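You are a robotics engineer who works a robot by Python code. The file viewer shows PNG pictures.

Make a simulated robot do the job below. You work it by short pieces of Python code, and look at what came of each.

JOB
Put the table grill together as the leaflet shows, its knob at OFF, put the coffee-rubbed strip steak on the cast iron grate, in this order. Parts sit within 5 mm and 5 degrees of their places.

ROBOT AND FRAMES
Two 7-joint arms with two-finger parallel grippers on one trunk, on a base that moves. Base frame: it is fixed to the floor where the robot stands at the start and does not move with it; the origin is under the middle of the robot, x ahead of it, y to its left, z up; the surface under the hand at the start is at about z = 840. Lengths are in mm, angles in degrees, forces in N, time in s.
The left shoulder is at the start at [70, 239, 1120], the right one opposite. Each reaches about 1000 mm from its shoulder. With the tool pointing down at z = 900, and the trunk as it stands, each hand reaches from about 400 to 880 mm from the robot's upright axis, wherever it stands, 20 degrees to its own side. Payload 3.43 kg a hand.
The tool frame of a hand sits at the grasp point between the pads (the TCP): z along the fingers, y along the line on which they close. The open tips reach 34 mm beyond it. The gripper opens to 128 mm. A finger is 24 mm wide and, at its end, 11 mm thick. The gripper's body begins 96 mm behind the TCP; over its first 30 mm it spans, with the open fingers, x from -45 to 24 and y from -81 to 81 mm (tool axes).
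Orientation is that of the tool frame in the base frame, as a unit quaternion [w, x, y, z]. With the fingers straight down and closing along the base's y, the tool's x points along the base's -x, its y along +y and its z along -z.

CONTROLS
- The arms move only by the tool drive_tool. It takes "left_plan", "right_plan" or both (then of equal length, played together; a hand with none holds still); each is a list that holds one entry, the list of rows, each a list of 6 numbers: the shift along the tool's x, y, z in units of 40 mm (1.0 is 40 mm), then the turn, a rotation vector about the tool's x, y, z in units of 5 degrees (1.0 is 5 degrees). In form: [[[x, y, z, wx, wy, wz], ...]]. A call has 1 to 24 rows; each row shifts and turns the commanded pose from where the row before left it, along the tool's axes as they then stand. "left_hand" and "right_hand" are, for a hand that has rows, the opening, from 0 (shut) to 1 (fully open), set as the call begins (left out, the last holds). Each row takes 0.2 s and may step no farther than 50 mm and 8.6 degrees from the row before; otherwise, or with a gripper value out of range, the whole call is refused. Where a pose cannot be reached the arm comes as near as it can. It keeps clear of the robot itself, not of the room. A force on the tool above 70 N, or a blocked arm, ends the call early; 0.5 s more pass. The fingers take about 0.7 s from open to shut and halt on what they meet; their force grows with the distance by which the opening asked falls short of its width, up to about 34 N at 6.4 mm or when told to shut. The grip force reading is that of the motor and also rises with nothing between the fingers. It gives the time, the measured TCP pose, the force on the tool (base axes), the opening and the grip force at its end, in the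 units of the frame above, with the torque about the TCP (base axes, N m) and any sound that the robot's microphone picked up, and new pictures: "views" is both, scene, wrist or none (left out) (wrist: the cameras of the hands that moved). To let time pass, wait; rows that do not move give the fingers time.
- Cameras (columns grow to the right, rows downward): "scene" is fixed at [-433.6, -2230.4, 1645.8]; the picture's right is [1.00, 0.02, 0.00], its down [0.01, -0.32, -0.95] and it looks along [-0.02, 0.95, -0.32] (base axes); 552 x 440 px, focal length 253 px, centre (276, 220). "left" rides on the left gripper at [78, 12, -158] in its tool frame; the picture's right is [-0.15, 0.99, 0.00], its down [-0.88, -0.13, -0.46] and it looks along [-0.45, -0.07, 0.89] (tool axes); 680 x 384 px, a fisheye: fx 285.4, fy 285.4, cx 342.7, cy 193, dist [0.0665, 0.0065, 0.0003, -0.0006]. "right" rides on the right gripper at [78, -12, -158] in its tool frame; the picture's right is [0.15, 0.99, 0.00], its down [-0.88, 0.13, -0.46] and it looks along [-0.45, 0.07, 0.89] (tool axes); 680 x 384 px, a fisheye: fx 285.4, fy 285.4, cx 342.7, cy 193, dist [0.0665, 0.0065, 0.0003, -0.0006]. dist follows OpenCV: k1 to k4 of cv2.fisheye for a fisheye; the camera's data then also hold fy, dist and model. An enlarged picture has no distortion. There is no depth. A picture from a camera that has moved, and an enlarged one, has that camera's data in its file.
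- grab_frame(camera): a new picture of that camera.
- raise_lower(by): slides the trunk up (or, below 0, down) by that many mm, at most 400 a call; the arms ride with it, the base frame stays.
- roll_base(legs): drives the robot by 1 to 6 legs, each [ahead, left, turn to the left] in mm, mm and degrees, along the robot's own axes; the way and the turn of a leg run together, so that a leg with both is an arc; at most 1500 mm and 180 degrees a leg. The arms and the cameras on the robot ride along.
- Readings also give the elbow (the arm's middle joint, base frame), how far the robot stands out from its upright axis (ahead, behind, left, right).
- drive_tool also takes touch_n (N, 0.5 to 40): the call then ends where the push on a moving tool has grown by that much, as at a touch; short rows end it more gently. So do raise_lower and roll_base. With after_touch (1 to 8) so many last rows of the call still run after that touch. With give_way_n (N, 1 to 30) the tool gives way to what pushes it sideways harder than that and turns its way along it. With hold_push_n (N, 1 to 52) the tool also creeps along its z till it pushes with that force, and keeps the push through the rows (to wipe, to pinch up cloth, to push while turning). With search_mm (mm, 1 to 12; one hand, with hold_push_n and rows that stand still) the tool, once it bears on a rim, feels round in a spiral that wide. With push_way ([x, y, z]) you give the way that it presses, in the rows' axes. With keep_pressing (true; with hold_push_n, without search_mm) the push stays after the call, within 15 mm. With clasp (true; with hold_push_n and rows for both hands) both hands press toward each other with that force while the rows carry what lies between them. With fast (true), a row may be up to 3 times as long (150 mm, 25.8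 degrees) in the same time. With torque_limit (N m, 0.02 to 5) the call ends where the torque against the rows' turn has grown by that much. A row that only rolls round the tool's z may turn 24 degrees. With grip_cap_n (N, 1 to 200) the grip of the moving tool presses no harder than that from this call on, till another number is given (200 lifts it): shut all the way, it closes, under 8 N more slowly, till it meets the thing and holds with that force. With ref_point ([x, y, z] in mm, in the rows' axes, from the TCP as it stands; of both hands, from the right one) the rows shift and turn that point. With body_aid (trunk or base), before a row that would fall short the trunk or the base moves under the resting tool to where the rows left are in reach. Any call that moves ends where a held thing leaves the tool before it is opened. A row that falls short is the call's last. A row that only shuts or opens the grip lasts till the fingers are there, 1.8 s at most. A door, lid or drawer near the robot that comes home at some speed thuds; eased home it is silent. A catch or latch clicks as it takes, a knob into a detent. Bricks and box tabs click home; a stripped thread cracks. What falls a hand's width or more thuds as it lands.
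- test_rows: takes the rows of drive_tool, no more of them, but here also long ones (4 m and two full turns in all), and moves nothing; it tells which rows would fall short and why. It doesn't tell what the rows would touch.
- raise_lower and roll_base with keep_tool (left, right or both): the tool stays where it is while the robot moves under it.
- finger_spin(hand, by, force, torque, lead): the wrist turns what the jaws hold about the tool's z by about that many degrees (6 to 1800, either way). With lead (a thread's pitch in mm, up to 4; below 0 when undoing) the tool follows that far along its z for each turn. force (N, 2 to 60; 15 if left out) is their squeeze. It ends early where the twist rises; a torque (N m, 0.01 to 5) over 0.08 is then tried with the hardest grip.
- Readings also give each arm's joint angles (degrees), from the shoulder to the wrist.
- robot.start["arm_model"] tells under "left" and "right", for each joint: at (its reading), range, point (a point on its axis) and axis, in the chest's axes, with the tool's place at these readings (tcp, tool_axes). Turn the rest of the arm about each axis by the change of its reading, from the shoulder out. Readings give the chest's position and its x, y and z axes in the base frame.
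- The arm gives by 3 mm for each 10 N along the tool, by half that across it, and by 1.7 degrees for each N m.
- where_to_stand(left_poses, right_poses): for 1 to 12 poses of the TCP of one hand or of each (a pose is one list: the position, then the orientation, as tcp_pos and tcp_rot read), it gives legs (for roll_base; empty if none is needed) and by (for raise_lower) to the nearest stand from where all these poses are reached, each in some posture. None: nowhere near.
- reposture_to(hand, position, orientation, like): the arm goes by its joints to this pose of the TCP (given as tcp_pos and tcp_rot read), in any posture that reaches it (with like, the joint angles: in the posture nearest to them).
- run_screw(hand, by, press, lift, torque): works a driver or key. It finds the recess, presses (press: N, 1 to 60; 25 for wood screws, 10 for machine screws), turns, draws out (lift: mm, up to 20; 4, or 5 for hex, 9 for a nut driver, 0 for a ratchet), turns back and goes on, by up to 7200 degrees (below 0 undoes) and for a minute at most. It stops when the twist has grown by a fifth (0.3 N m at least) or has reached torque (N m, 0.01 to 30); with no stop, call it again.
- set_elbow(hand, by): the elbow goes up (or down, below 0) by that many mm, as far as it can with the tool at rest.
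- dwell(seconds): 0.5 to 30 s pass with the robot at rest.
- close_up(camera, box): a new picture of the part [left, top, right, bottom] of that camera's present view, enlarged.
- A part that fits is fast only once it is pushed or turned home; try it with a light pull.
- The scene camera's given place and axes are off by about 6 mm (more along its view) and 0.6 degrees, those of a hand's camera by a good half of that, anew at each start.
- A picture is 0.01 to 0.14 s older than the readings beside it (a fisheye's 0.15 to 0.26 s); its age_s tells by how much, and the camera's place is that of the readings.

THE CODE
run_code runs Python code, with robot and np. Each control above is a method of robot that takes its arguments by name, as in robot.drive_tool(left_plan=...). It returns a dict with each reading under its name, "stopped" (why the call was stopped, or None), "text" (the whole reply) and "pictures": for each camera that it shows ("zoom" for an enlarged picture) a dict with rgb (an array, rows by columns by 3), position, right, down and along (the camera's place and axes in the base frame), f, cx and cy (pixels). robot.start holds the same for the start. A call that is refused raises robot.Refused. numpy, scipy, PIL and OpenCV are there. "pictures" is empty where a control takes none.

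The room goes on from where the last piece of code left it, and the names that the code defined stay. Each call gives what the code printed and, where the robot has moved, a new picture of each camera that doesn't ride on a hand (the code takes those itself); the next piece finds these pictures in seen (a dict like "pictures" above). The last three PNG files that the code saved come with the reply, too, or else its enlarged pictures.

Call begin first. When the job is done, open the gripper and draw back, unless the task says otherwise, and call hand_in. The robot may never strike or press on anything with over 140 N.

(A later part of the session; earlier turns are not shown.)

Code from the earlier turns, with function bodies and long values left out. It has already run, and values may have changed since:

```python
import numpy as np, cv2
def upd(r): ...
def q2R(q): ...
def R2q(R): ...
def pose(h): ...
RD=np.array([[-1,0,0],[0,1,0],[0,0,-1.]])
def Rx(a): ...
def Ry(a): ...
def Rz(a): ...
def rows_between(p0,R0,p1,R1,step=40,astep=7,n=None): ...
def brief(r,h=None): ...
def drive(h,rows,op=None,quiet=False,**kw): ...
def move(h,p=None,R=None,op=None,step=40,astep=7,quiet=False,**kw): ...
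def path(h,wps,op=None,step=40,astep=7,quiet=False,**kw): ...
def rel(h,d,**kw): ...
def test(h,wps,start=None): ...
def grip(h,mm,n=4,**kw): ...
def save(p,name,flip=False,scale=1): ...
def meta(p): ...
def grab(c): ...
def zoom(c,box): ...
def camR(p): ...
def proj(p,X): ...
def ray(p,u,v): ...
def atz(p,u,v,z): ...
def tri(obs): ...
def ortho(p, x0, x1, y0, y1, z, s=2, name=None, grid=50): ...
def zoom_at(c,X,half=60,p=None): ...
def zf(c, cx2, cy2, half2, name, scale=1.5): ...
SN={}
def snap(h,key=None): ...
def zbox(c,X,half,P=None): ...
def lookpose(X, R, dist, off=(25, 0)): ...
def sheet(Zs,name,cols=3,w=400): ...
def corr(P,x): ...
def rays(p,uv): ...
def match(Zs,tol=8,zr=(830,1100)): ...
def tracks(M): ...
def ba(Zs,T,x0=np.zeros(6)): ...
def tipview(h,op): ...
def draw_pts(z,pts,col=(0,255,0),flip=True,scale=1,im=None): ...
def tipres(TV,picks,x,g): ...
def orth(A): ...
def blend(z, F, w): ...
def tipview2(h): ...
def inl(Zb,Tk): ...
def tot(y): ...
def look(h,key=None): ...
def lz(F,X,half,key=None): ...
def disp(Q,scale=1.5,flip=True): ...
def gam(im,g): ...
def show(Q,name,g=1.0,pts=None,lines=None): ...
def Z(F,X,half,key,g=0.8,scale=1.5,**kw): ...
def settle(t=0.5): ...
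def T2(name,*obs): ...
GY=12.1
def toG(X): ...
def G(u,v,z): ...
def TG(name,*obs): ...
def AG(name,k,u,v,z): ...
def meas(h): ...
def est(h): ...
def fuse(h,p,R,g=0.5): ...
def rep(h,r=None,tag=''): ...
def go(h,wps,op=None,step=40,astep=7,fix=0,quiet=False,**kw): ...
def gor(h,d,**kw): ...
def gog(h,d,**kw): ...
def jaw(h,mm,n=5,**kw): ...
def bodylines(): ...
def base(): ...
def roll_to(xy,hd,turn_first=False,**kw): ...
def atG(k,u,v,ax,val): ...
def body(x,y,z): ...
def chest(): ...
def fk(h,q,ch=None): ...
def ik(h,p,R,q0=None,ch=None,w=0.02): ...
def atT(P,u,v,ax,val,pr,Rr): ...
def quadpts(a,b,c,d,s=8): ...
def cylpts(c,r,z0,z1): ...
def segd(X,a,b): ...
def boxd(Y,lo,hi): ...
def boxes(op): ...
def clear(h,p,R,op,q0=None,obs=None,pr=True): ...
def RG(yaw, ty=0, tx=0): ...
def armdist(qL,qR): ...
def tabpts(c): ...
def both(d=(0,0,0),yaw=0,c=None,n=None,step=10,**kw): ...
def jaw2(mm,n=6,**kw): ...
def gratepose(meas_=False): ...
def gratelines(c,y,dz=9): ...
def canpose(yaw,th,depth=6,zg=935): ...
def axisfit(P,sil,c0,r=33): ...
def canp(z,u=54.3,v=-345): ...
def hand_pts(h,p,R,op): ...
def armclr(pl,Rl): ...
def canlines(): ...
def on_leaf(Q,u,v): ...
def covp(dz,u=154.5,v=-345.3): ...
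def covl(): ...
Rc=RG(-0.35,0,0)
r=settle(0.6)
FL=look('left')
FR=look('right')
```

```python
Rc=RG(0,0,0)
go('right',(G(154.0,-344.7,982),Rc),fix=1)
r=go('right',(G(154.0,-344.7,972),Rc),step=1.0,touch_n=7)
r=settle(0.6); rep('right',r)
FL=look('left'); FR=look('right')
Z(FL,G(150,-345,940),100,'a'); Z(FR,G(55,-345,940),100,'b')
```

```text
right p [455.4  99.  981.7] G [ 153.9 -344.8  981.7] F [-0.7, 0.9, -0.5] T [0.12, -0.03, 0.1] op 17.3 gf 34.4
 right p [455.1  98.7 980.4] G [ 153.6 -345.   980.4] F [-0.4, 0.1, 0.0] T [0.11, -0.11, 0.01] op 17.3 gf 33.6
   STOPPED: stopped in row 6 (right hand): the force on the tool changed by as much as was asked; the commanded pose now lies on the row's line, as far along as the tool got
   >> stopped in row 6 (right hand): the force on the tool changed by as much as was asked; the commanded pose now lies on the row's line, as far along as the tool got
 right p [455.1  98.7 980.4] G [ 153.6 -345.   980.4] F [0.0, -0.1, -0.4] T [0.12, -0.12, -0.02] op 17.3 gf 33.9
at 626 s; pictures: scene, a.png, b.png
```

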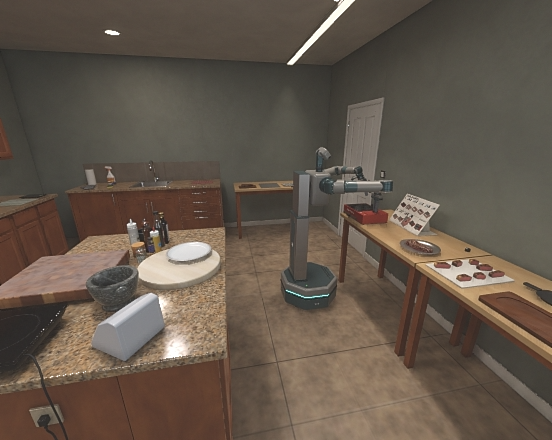

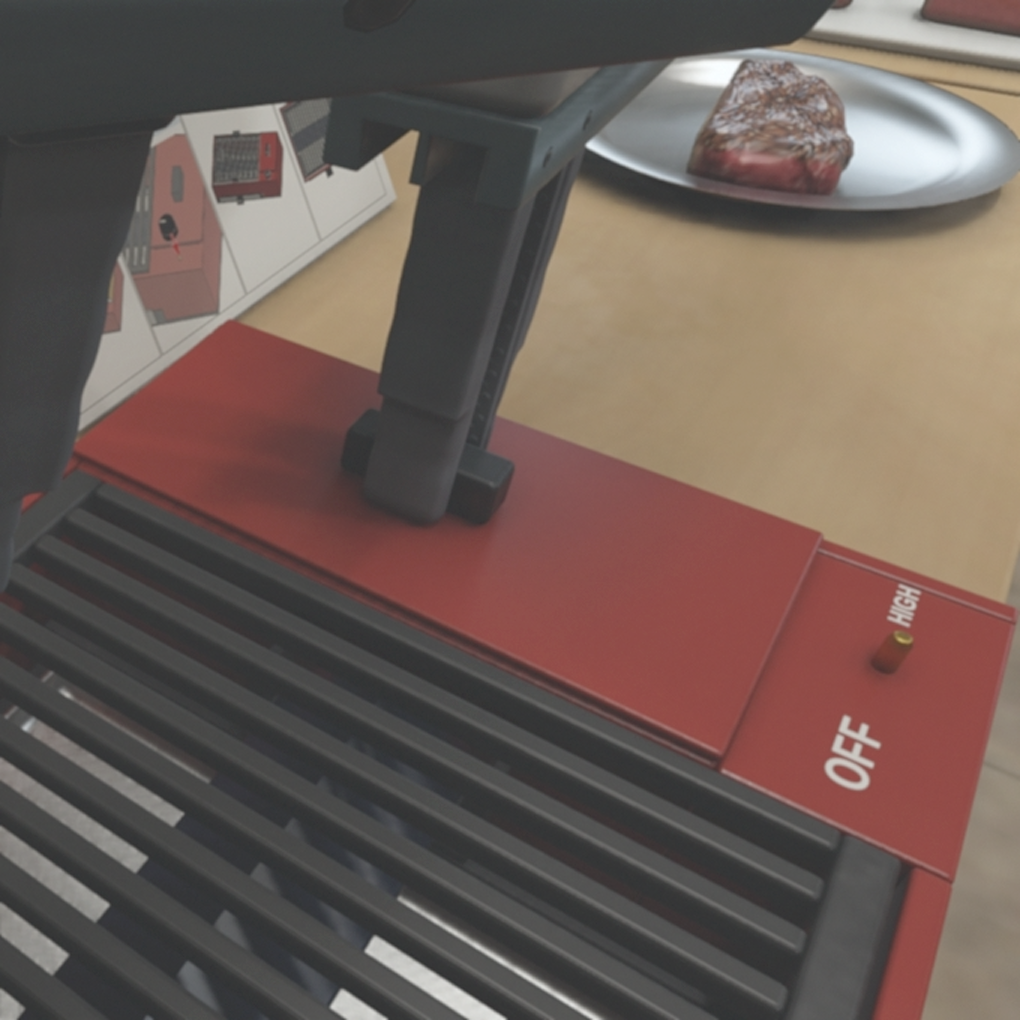

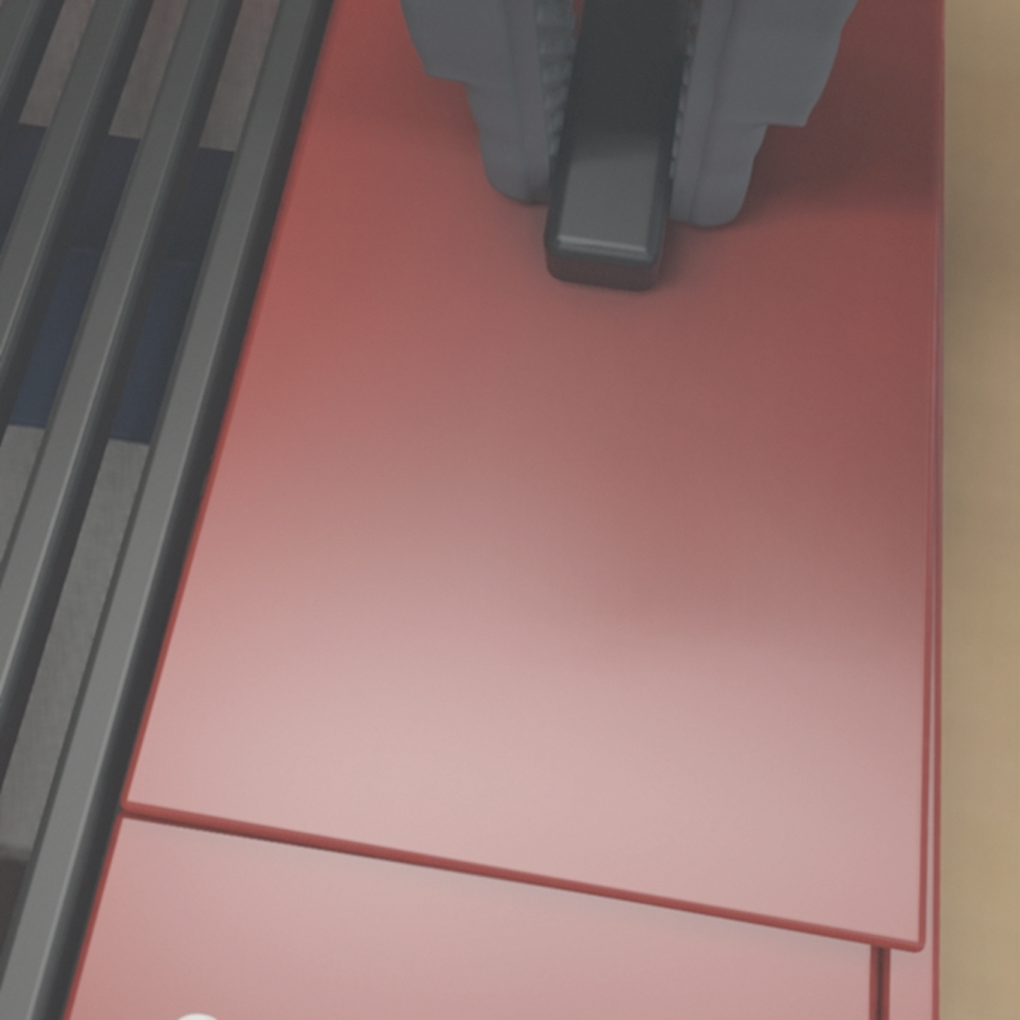

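```python
jaw('right',45,n=5)
gog('right',(0,0,45),step=15)
go('right',(G(150,-345,1040),RG(0,0,0)),op=128)
settle(0.5)
FL=look('left'); FR=look('right')
Z(FL,G(150,-345,940),100,'a'); Z(FR,G(150,-345,940),125,'b'); Z(FL,G(250,-300,938),25,'c',g=0.6)
```

```text
jaw right p [454.8  98.6 980.6] G [ 153.3 -345.   980.6] F [0.0, -1.2, 0.5] T [0.02, 0.03, -0.03] op 45.0 gf 0.1
 right p [ 454.3   99.3 1025.4] G [ 152.9 -344.3 1025.4] F [-0.2, -0.7, 0.9] T [0.01, -0.01, 0.01] op 45.0 gf 0.0
 right p [ 451.6   98.3 1040.1] G [ 150.1 -344.8 1040.1] F [-0.2, 0.0, -0.3] T [0.0, 0.01, -0.01] op 128.0 gf 0.2
at 630 s; pictures: scene, a.png, b.png, c.png
```

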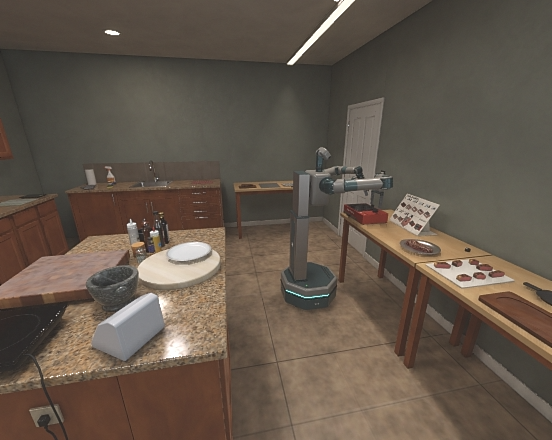

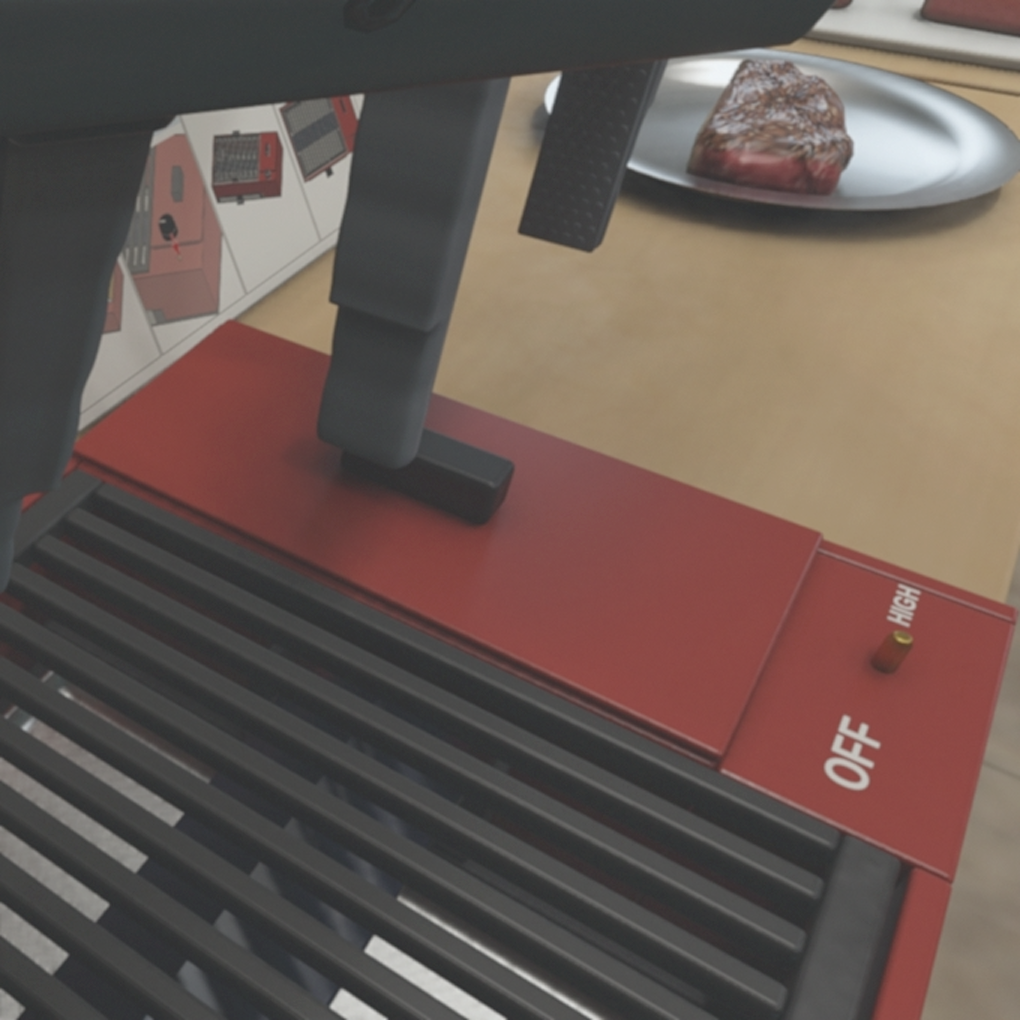

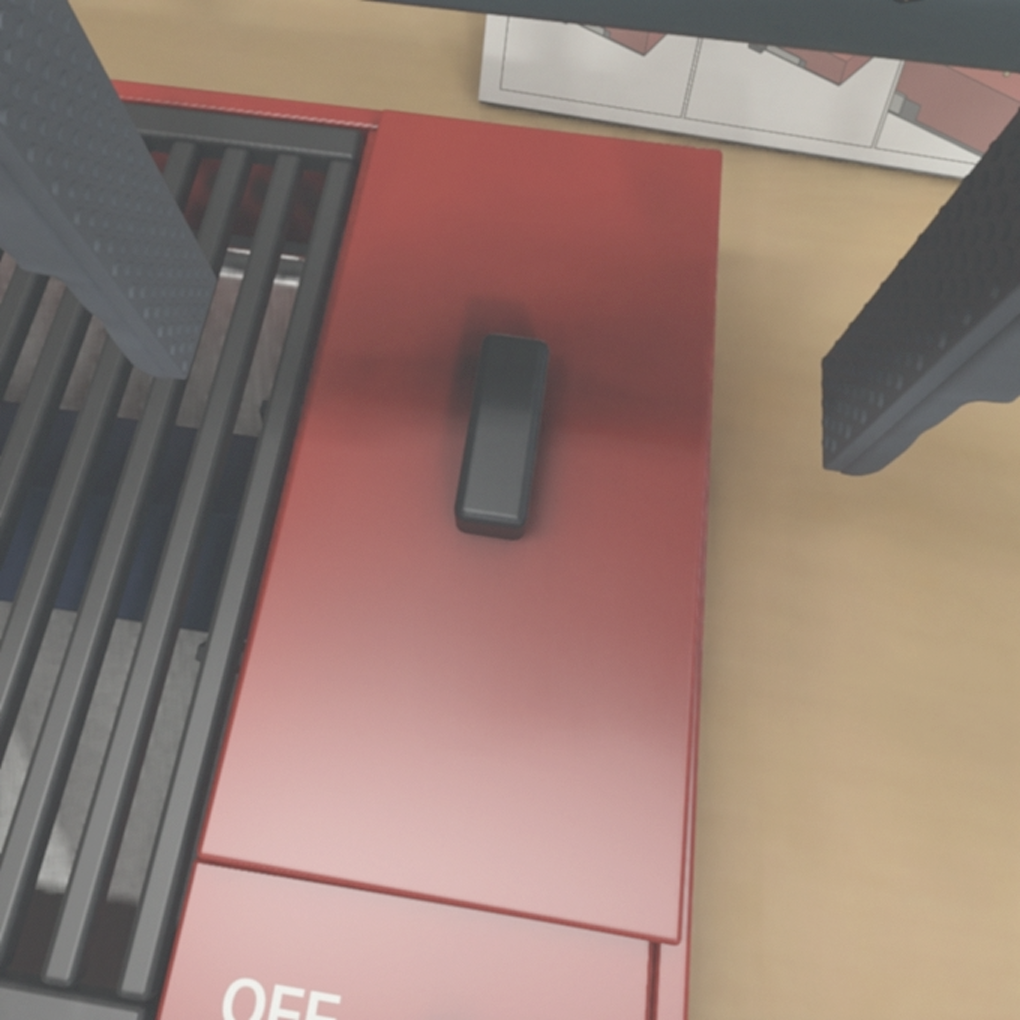

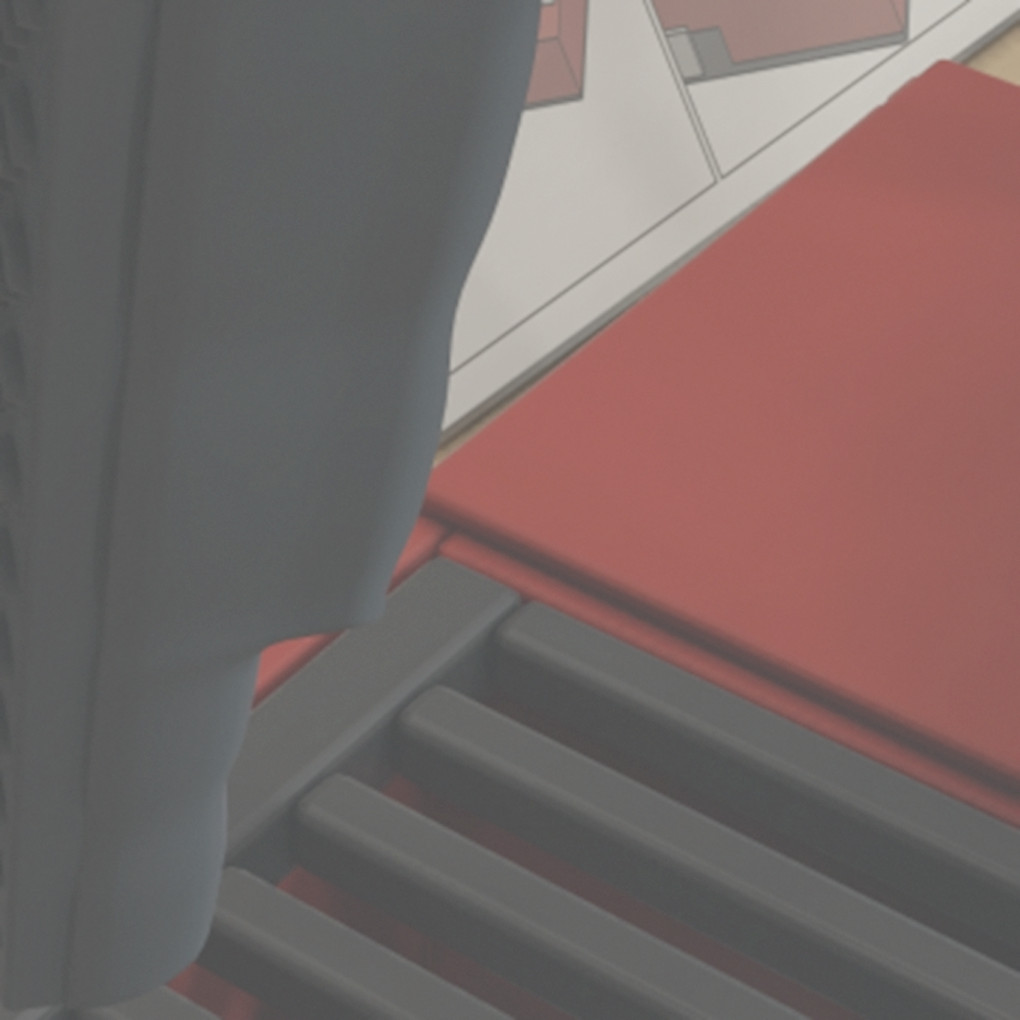

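```python
TG('fl',('a',720,753),('b',199,857)); TG('fr',('a',822,534),('b',680,941)); TG('br',('a',232,320),('b',722,151))
AG('bl','b',385,110,941)
Rv=RG(35,50,0); pv=G(20,-440,1000)
W=[(G(60,-400,1070),RG(15,20,0)),(pv,Rv)]
print(test('right',W)['text'][:200]); clear('right',pv,Rv,128)
```

```text
fl [  50.6 -291.3  943.1] [0.12, 0.12]
fr [  50.1 -397.6  942.5] [0.51, 0.51]
br [ 255.1 -398.5  943.9] [0.97, 0.97]
bl [ 258.7 -292.1  941. ]
3 rows: right hand would fall short: row 2, 3 (row 2: joint 4 at its end (1 is at the shoulder); short by 27.0 mm and 11.0 degrees; the last pose is in reach with the trunk moved by 200.0 mm; with body_aid the robot looks for a place from which the rows are in reach)
right hand would fall short: row 2, 3 (row 2: joint 4 at its end (1 is at the shoulder); short by 27.0 mm and 11.0 degrees; the last pose is in reach with the trunk moved by 200.0 mm; with body_aid th
[  20. -440. 1000.] ikerr 96.0 [95, 53, -113, 143, -146, 81, -115] {'leaf': ('tip-', 302), 'strut': ('tip-', 343), 'grill': ('tip+', 9), 'plate': ('upper', 360), 'meat': ('upper', 503), 'wall': ('tip-', 550), 'table': ('tip+', np.float64(98.1))}
at 630 s; pictures: scene
```

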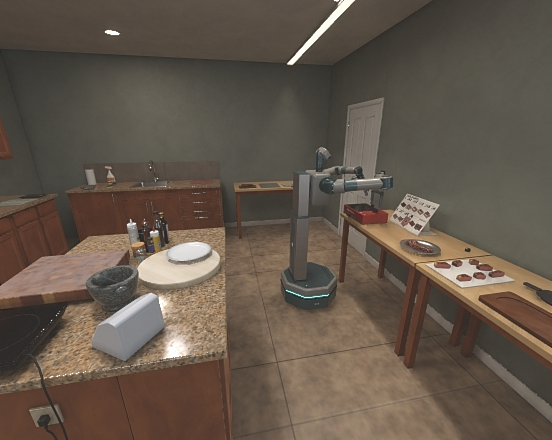

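```python
Rv=RG(0,5,60); pv=G(190,-500,935)
W=[(G(170,-450,1060),RG(0,5,20)),(G(190,-520,1000),Rv),(pv,Rv)]
print(test('right',W)['text'][:200])
q=None
for p,R in W: q,o=clear('right',p,R,10,q)
print(toG(pv+Rv@[78,-12,-158]))
```

```text
4 rows: every row is in reach
every row is in reach
[ 170. -450. 1060.] ikerr 0.0 [95, 55, -89, 105, -77, 76, -131] {'leaf': ('tip-', 215), 'strut': ('body', 255), 'grill': ('tip+', 98), 'plate': ('upper', 370), 'meat': ('upper', 506), 'wall': ('body', 421), 'table': ('tip-', np.float64(182.0))}
[ 190. -520. 1000.] ikerr 0.0 [53, 58, -49, 83, -52, 76, -171] {'leaf': ('body', 149), 'strut': ('body', 152), 'grill': ('tip+', 101), 'plate': ('body', 216), 'meat': ('upper', 420), 'wall': ('wrist', 392), 'table': ('tip-', np.float64(129.1))}
[ 190. -500.  935.] ikerr 0.0 [40, 51, -35, 81, -63, 79, -171] {'leaf': ('body', 117), 'strut': ('body', 133), 'grill': ('tip+', 62), 'plate': ('wrist', 170), 'meat': ('upper', 422), 'wall': ('wrist', 392), 'table': ('tip-', np.float64(64.1))}
[ 106.32 -642.83  996.55]
at 630 s; pictures: scene
```

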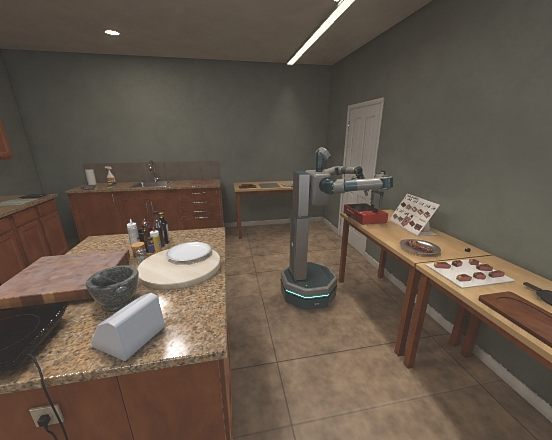

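```python
Rv=RG(0,5,56); pv=G(180,-500,935)
W=[(G(170,-450,1060),RG(0,5,20)),(G(180,-520,1000),Rv),(pv,Rv)]
go('right',W,op=10,astep=6); settle(0.5)
FR=look('right'); show(disp(FR,2),'a.png'); Z(FR,G(60,-400,938),35,'b',g=0.7); Z(FR,G(150,-400,938),35,'c',g=0.7)
```

```text
right p [514.4 -47.9 935.4] G [ 180.8 -500.8  935.4] F [-0.6, 0.1, 0.2] T [0.01, -0.02, 0.01] op 10.1 gf 0.1
at 634 s; pictures: scene, a.png, b.png, c.png
```

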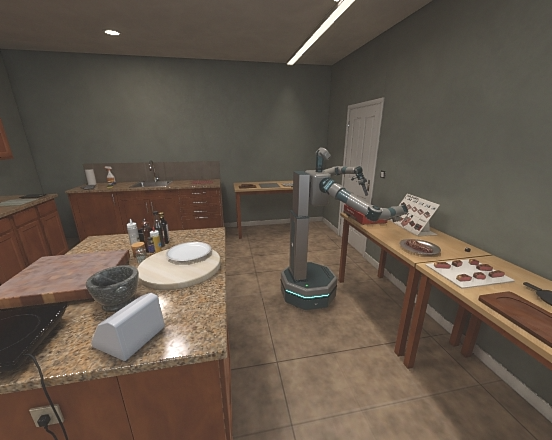

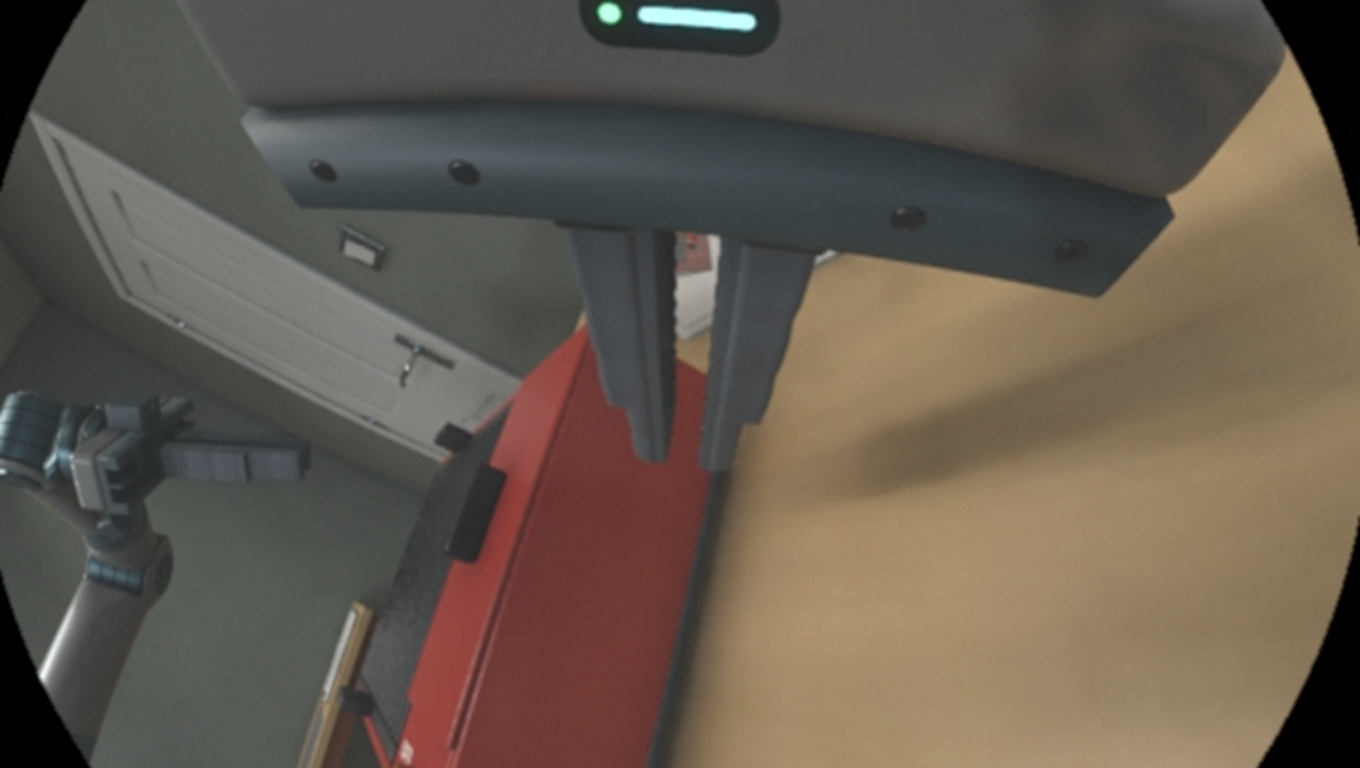

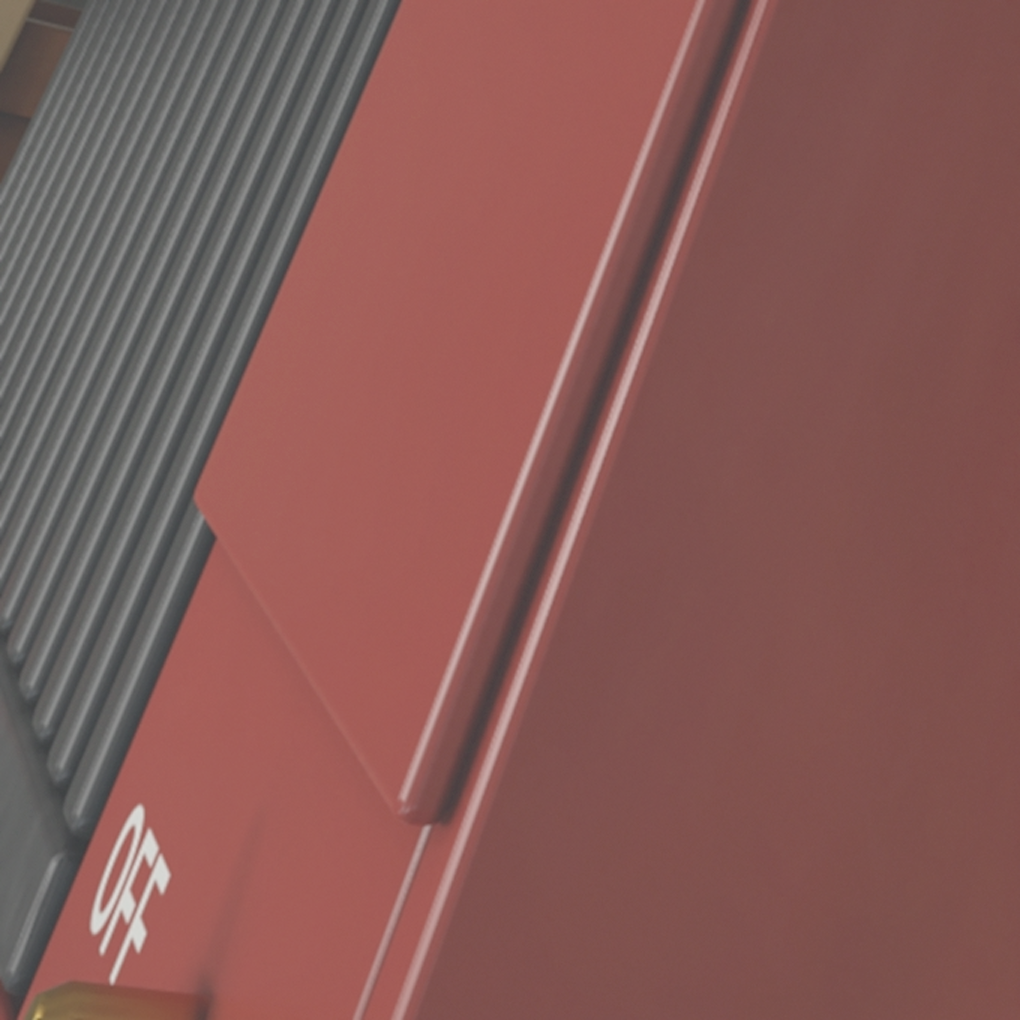

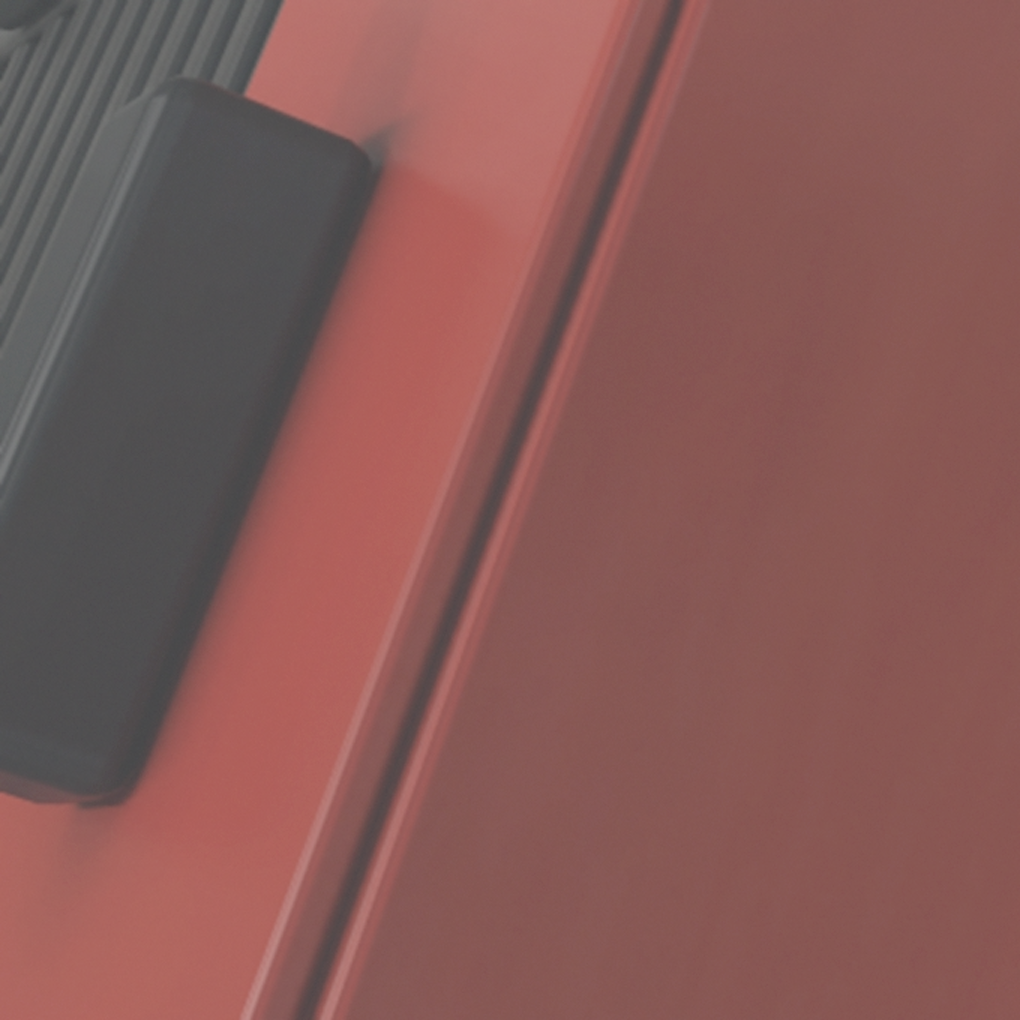

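```python
go('right',[(G(180,-520,1000),Rv),(G(150,-470,1090),RG(0,5,20)),(G(60,-480,1170),RG(0,10,0))],astep=6)
go('left',[(G(120,-60,1160),None),(G(22,48,1200),Rz(GY)@Ry(-10)@RD)])
r=roll_to(G(-430,-770,0)[:2],GY)
r=roll_to(G(-300,-770,0)[:2],GY)
q=None
W=[(G(400,-1050,1000),RG(0,0,0)),(G(474,-1050,950),RG(20,0,0)),(G(474,-1050,880),RG(38,0,0)),(G(474,-1050,880),RG(-52,0,0))]
for p,R in W: q,o=clear('right',p,R,60,q)
print(test('right',W)['text'][:300])
```

```text
right p [ 391.7  -52.9 1170.4] G [  59.8 -480.  1170.4] F [0.1, 0.9, -0.1] T [0.02, 0.0, -0.03] op 10.1 gf 0.1
 left p [ 244.1  455.1 1199.6] G [  22.    47.7 1199.6] F [-0.6, 0.2, 0.7] T [-0.01, 0.01, 0.0] op 9.3 gf 0.0
base [ -25.7 -449.1   12. ] G [-431.37 -779.89    0.  ]
 left p [ 366.8 -110.5 1199.3] G [  23.4 -531.  1199.3] F [-0.4, 0.3, 0.1] T [-0.01, -0.02, -0.01] op 9.3 gf 0.0
 right p [ 510.3 -619.1 1171.8] G [   57.1 -1058.5  1171.8] F [0.2, 0.2, -0.1] T [-0.01, -0.04, -0.01] op 10.1 gf 0.0
base [  99.5 -412.7   12.1] G [-301.32 -770.54    0.  ]
 left p [ 497.4  -73.3 1198.3] G [ 158.9 -522.1 1198.3] F [0.5, 1.0, -0.1] T [-0.05, 0.05, -0.01] op 9.3 gf 0.0
 right p [ 640.1 -583.6 1170.5] G [  191.5 -1051.   1170.5] F [1.2, 0.3, -0.5] T [-0.03, 0.04, 0.03] op 10.1 gf 0.0
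[  400. -1050.  1000.] ikerr 0.0 [87, 39, -84, 81, -93, 94, -138] {'leaf': ('body', 246), 'strut': ('body', 347), 'grill': ('body', 616), 'plate': ('tip+', 131), 'meat': ('tip-', 124), 'wall': ('wrist', 172), 'table': ('tip+', np.float64(126.0))}
[  474. -1050.   950.] ikerr 0.0 [85, 29, -86, 58, -95, 89, -171] {'leaf': ('body', 235), 'strut': ('body', 335), 'grill': ('body', 627), 'plate': ('tip+', 153), 'meat': ('tip-', 97), 'wall': ('body', 91), 'table': ('tip+', np.float64(76.0))}
[  474. -1050.   880.] ikerr 50.6 [90, 31, -110, 71, -90, 69, -171] {'leaf': ('wrist', 230), 'strut': ('body', 321), 'grill': ('body', 608), 'plate': ('fing+', 133), 'meat': ('fing-', 92), 'wall': ('body', 80), 'table': ('tip+', np.float64(6.0))}
[  474. -1050.   880.] ikerr 0.0 [89, 26, -109, 55, -79, 73, -101] {'leaf': ('cam', 214), 'strut': ('cam', 302), 'grill': ('cam', 584), 'plate': ('fing-', 141), 'meat': ('fing-', 92), 'wall': ('body', 76), 'table': ('tip+', np.float64(6.0))}
7 rows: right hand would fall short: row 4, 5 (row 4: joint 7 at its end (1 is at the shoulder); short by 63.0 mm and 16.0 degrees; another posture of the arm reaches the last pose; with body_aid the robot looks for a place from which the rows are in reach)
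right hand would fall short: row 4, 5 (row 4: joint 7 at its end (1 is at the shoulder); short by 63.0 mm and 16.0 degrees; another posture of the arm reaches the last pose; with body_aid the robot looks for a place from which the rows are in reach)
at 645 s; pictures: scene
```

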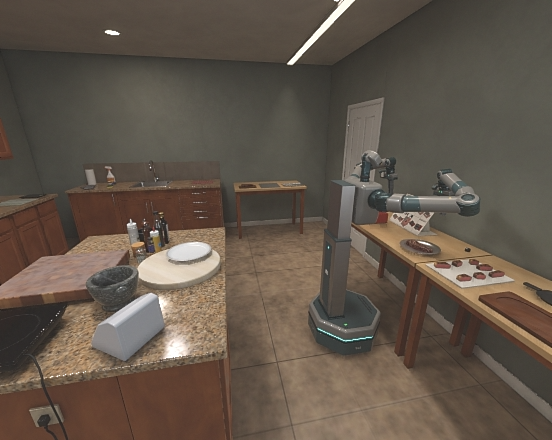

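```python
go('right',(G(420,-1045,960),RG(0,5,0)),op=100); settle(0.5)
FR=look('right'); Z(FR,G(474,-1050,852),28,'n1',g=0.6)
go('right',(G(480,-1040,950),RG(-80,0,0))); settle(0.5)
FR=look('right'); Z(FR,G(474,-1050,852),28,'n2',g=0.6)
go('right',(G(480,-1050,940),RG(0,0,0))); settle(0.5)
FR=look('right'); Z(FR,G(474,-1050,852),28,'n3',g=0.6)
```

```text
right p [ 862.  -530.4  960.4] G [  419.6 -1045.4   960.4] F [0.5, -0.3, 0.4] T [0.05, 0.02, -0.01] op 100.2 gf 0.1
 right p [ 919.3 -512.2  949.7] G [  479.4 -1039.7   949.7] F [-0.4, -0.2, -0.2] T [-0.01, 0.03, 0.01] op 100.2 gf 0.1
 right p [ 921.9 -522.   940.3] G [  479.9 -1049.8   940.3] F [-0.9, 0.6, 0.0] T [0.01, -0.02, 0.02] op 100.2 gf 0.1
at 656 s; pictures: scene, n1.png, n2.png, n3.png
```

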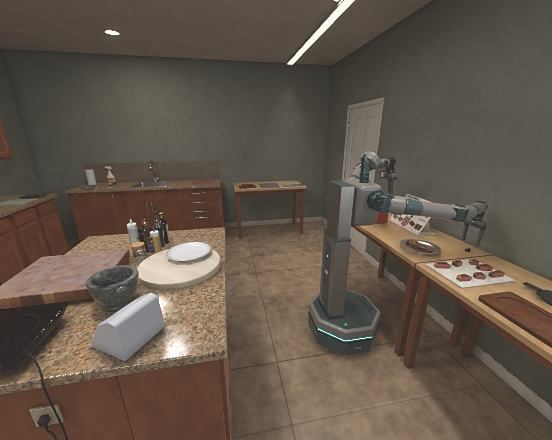

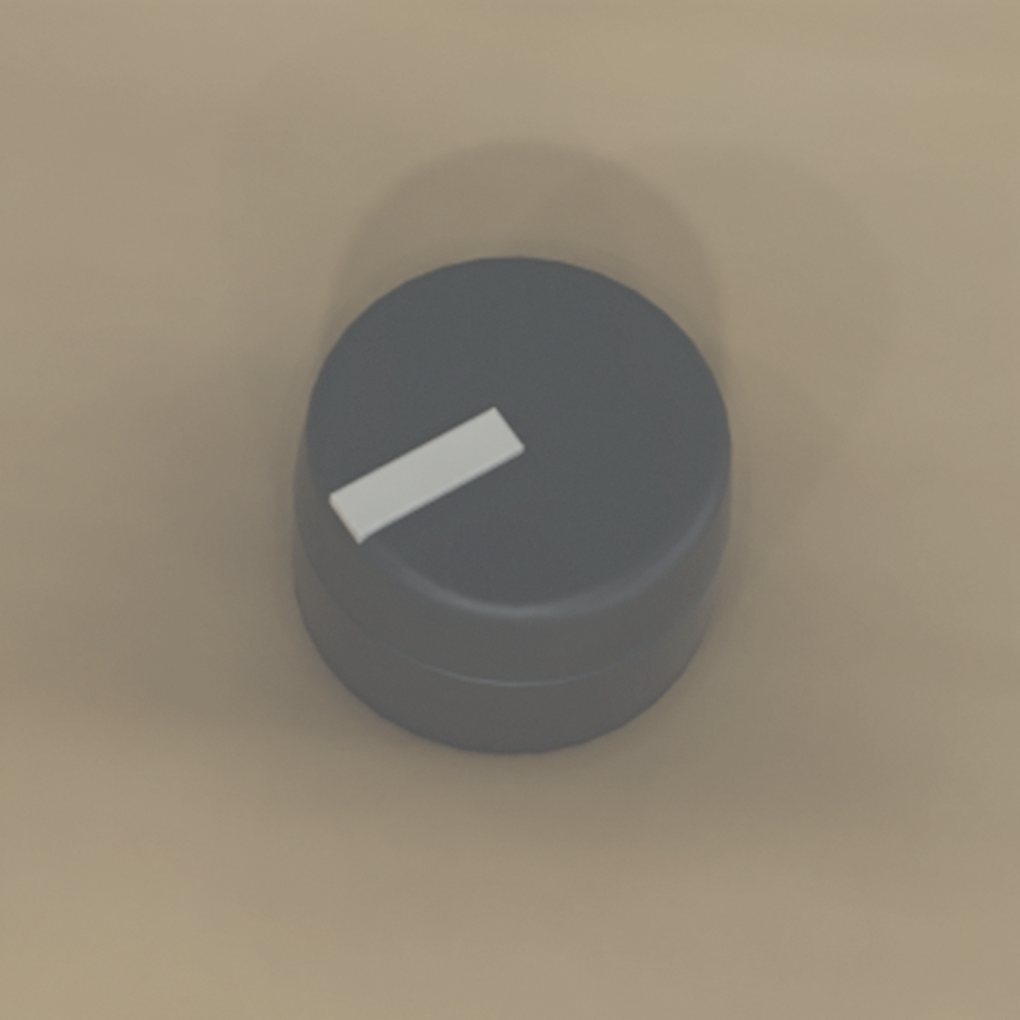

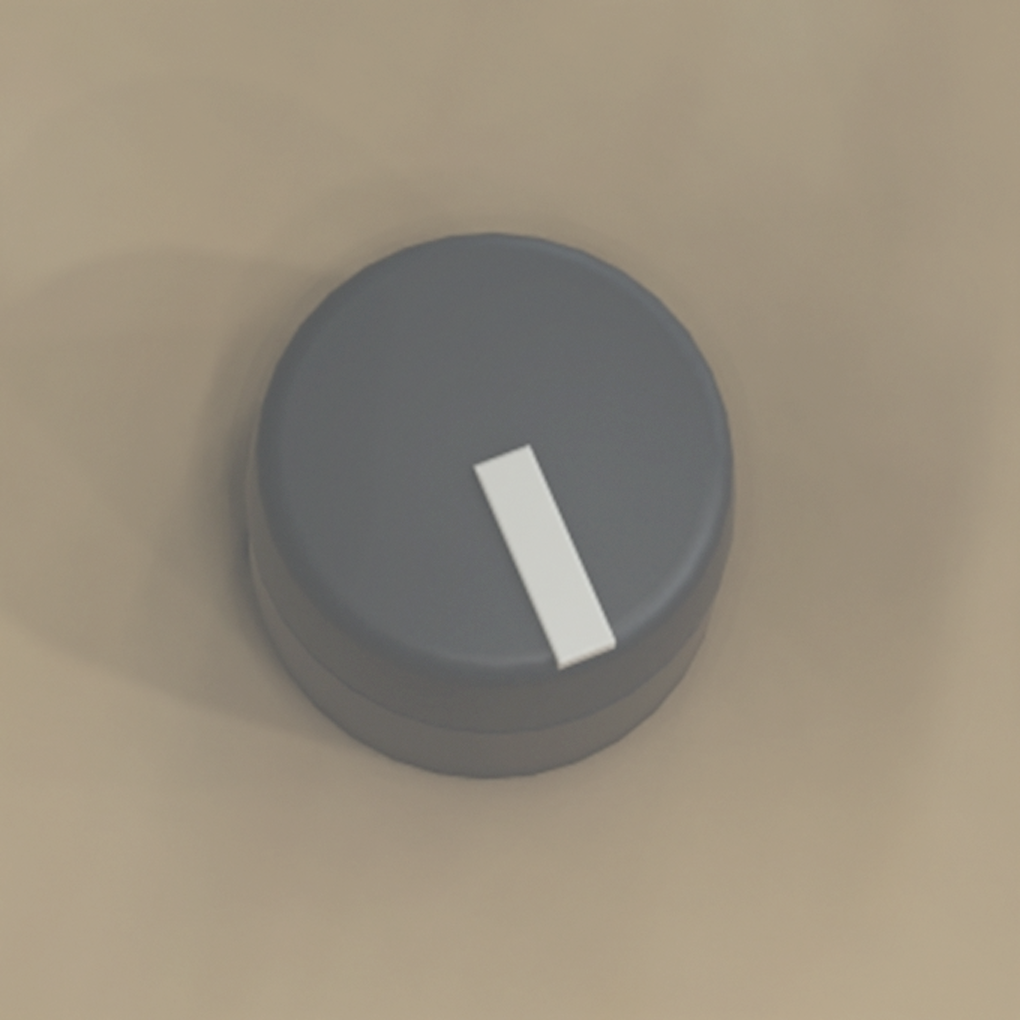

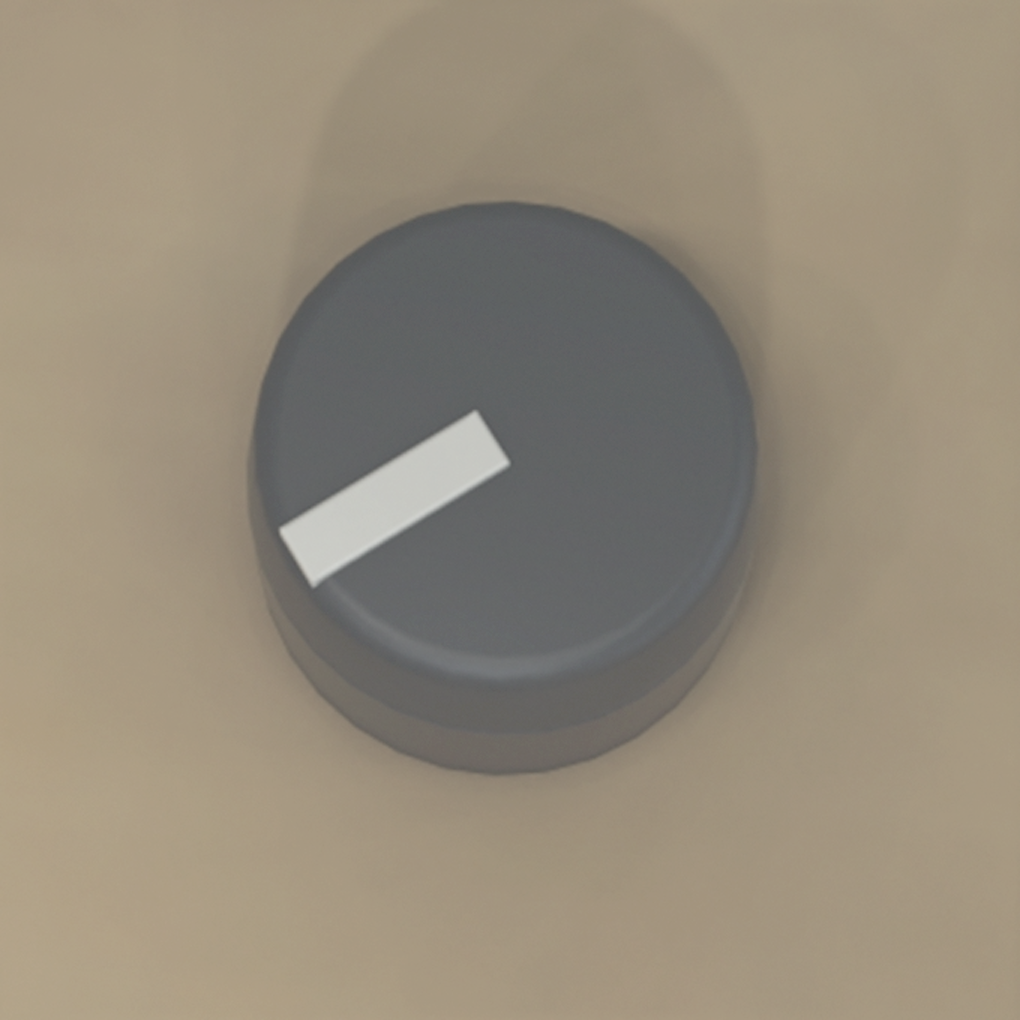

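```python
M=[TG('A',('n1',494,407),('n2',474,466),('n3',476,410)),TG('B',('n1',524,447),('n2',529,445),('n3',510,463)),TG('C',('n1',360,539),('n2',615,642),('n3',313,585)),TG('D',('n1',330,497),('n2',559,665),('n3',279,530))]
Mg=np.array([toG(m) for m in M]); d=(Mg[2]+Mg[3]-Mg[0]-Mg[1])/2; print(d,np.degrees(np.arctan2(d[1],d[0])))
zt=Mg[:,2].mean()
def circ(P):
    P=np.array(P)[:,:2]; A=np.c_[2*P,np.ones(len(P))]; s=np.linalg.lstsq(A,(P**2).sum(1),rcond=None)[0]; return s[:2],np.sqrt(s[2]+s[0]**2+s[1]**2)
for k,pts in dict(n1=[(510,754),(400,725),(640,712),(310,630),(700,640)],n2=[(492,778),(350,738),(640,718),(270,640),(700,640)],n3=[(503,774),(360,730),(650,722),(275,630),(735,620)]).items():
    print(k,'bottom',circ([toG(atz(SN[k],u,v,840)) for u,v in pts]))
for k,pts in dict(n1=[(515,256),(400,288),(640,293),(320,378),(718,385)],n2=[(492,233),(350,277),(640,286),(268,385),(722,392)],n3=[(503,202),(360,248),(650,247),(268,372),(745,375)]).items():
    print(k,'top',circ([toG(atz(SN[k],u,v,zt-1.5)) for u,v in pts]))
for k,(a,b,c,dd) in dict(n1=[(494,407),(524,447),(360,539),(330,497)],n2=[(474,466),(529,445),(615,642),(559,665)],n3=[(476,410),(510,463),(313,585),(279,530)]).items():
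    P=np.array([toG(atz(SN[k],*p,zt)) for p in (a,b,c,dd)]); d=P[2]+P[3]-P[0]-P[1]; print(k,np.degrees(np.arctan2(d[1],d[0])),(P[0]+P[1])/2)
```

```text
A [  476.3 -1048.    862.8] [0.54, 0.48, 0.15]
B [  473.3 -1050.6   862.7] [0.57, 0.48, 0.16]
C [  464.  -1039.6   862.2] [0.54, 0.41, 0.2]
D [  467.  -1037.    862.4] [0.53, 0.44, 0.17]
[-9.29 11.06 -0.43] 130.03706562733248
n1 bottom (array([  475.94, -1050.55]), np.float64(16.688230670137518))
n2 bottom (array([  475.33, -1049.79]), np.float64(16.741583579443095))
n3 bottom (array([  476.07, -1049.7 ]), np.float64(17.171798225235868))
n1 top (array([  475.85, -1050.67]), np.float64(15.754923959993514))
n2 top (array([  475.02, -1049.41]), np.float64(16.04678669642617))
n3 top (array([  475.41, -1049.99]), np.float64(15.840382431935838))
n1 131.00936864220145 [  475.28 -1049.79   862.51]
n2 129.7602681174915 [  474.45 -1049.06   862.51]
n3 130.37885440551628 [  474.89 -1049.19   862.51]
at 656 s; pictures: none, as the robot has not moved
```

```python
Rn=RG(10,0,0)
W=[(G(475.6,-1049.9,915),Rn),(G(475.6,-1049.9,881),Rn)]
print(test('right',W)['text'][:200])
go('right',W[0],op=55,fix=1)
r=go('right',W[1],step=10,touch_n=3,fix=1); settle(0.5)
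FR=look('right'); Z(FR,G(475,-1050,855),50,'a',g=0.6,pts=M)
```

```text
2 rows: every row is in reach
every row is in reach
 right p [ 918.2 -523.   914.7] G [  476.1 -1050.    914.7] F [0.4, -0.2, 0.7] T [0.03, 0.0, 0.01] op 55.3 gf 0.1
 right p [ 917.4 -522.9  881.1] G [  475.3 -1049.7   881.1] F [0.0, 0.1, 0.4] T [-0.01, 0.0, 0.02] op 55.3 gf 0.1
at 661 s; pictures: scene, a.png
```

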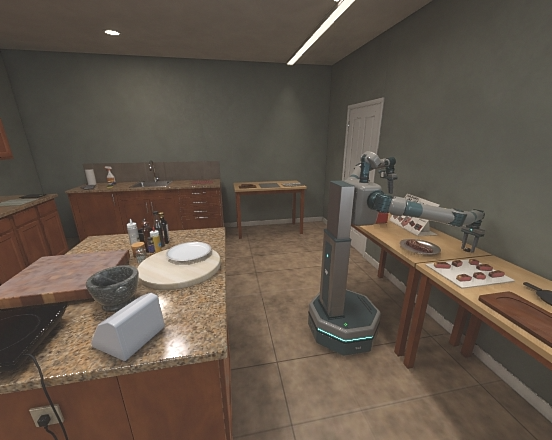

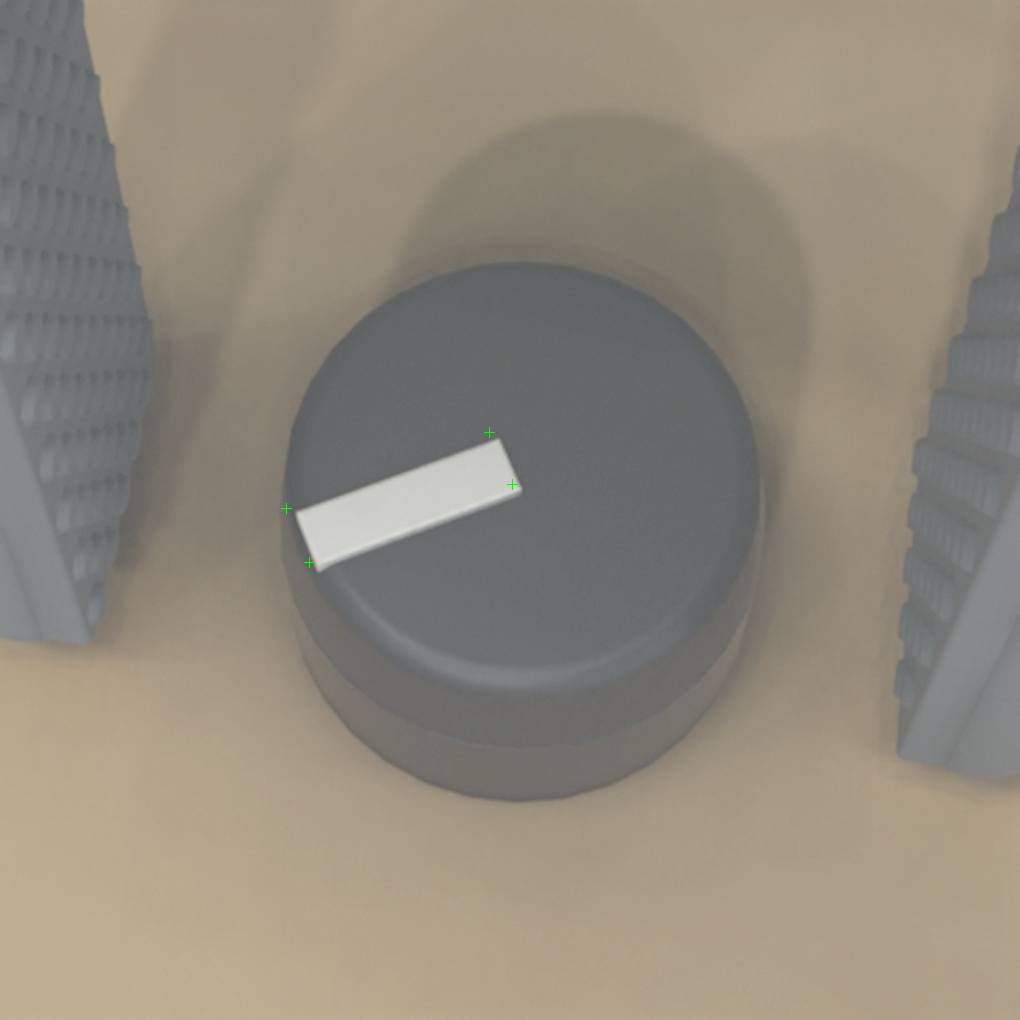

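```python
go('right',(G(475.3,-1050.2,879.8),Rn),quiet=True)
jaw('right',0,n=8,grip_cap_n=25)
pg,Rg=est('right')
settle(0.5); FR=look('right'); Z(FR,pg+Rg@[0,0,25],50,'g0',g=0.6)
gog('right',(0,0,40),step=10); r=settle(0.6); rep('right',r)
FR=look('right'); p,R=est('right'); Z(FR,p+R@[0,0,25],50,'g1',g=0.6)
```

```text
jaw right p [ 916.6 -523.7  879.9] G [  474.4 -1050.4   879.9] F [-0.3, -0.1, -0.3] T [0.02, -0.02, 0.03] op 33.2 gf 20.2
 right p [ 917.6 -524.3  919.7] G [  475.2 -1051.1   919.7] F [-0.2, 0.3, -0.1] T [-0.01, 0.02, -0.04] op 33.2 gf 20.5
 right p [ 917.6 -524.3  919.7] G [  475.2 -1051.1   919.7] F [-0.2, -0.3, 0.3] T [0.02, -0.01, 0.0] op 33.2 gf 20.1
at 667 s; pictures: scene, g0.png, g1.png
```

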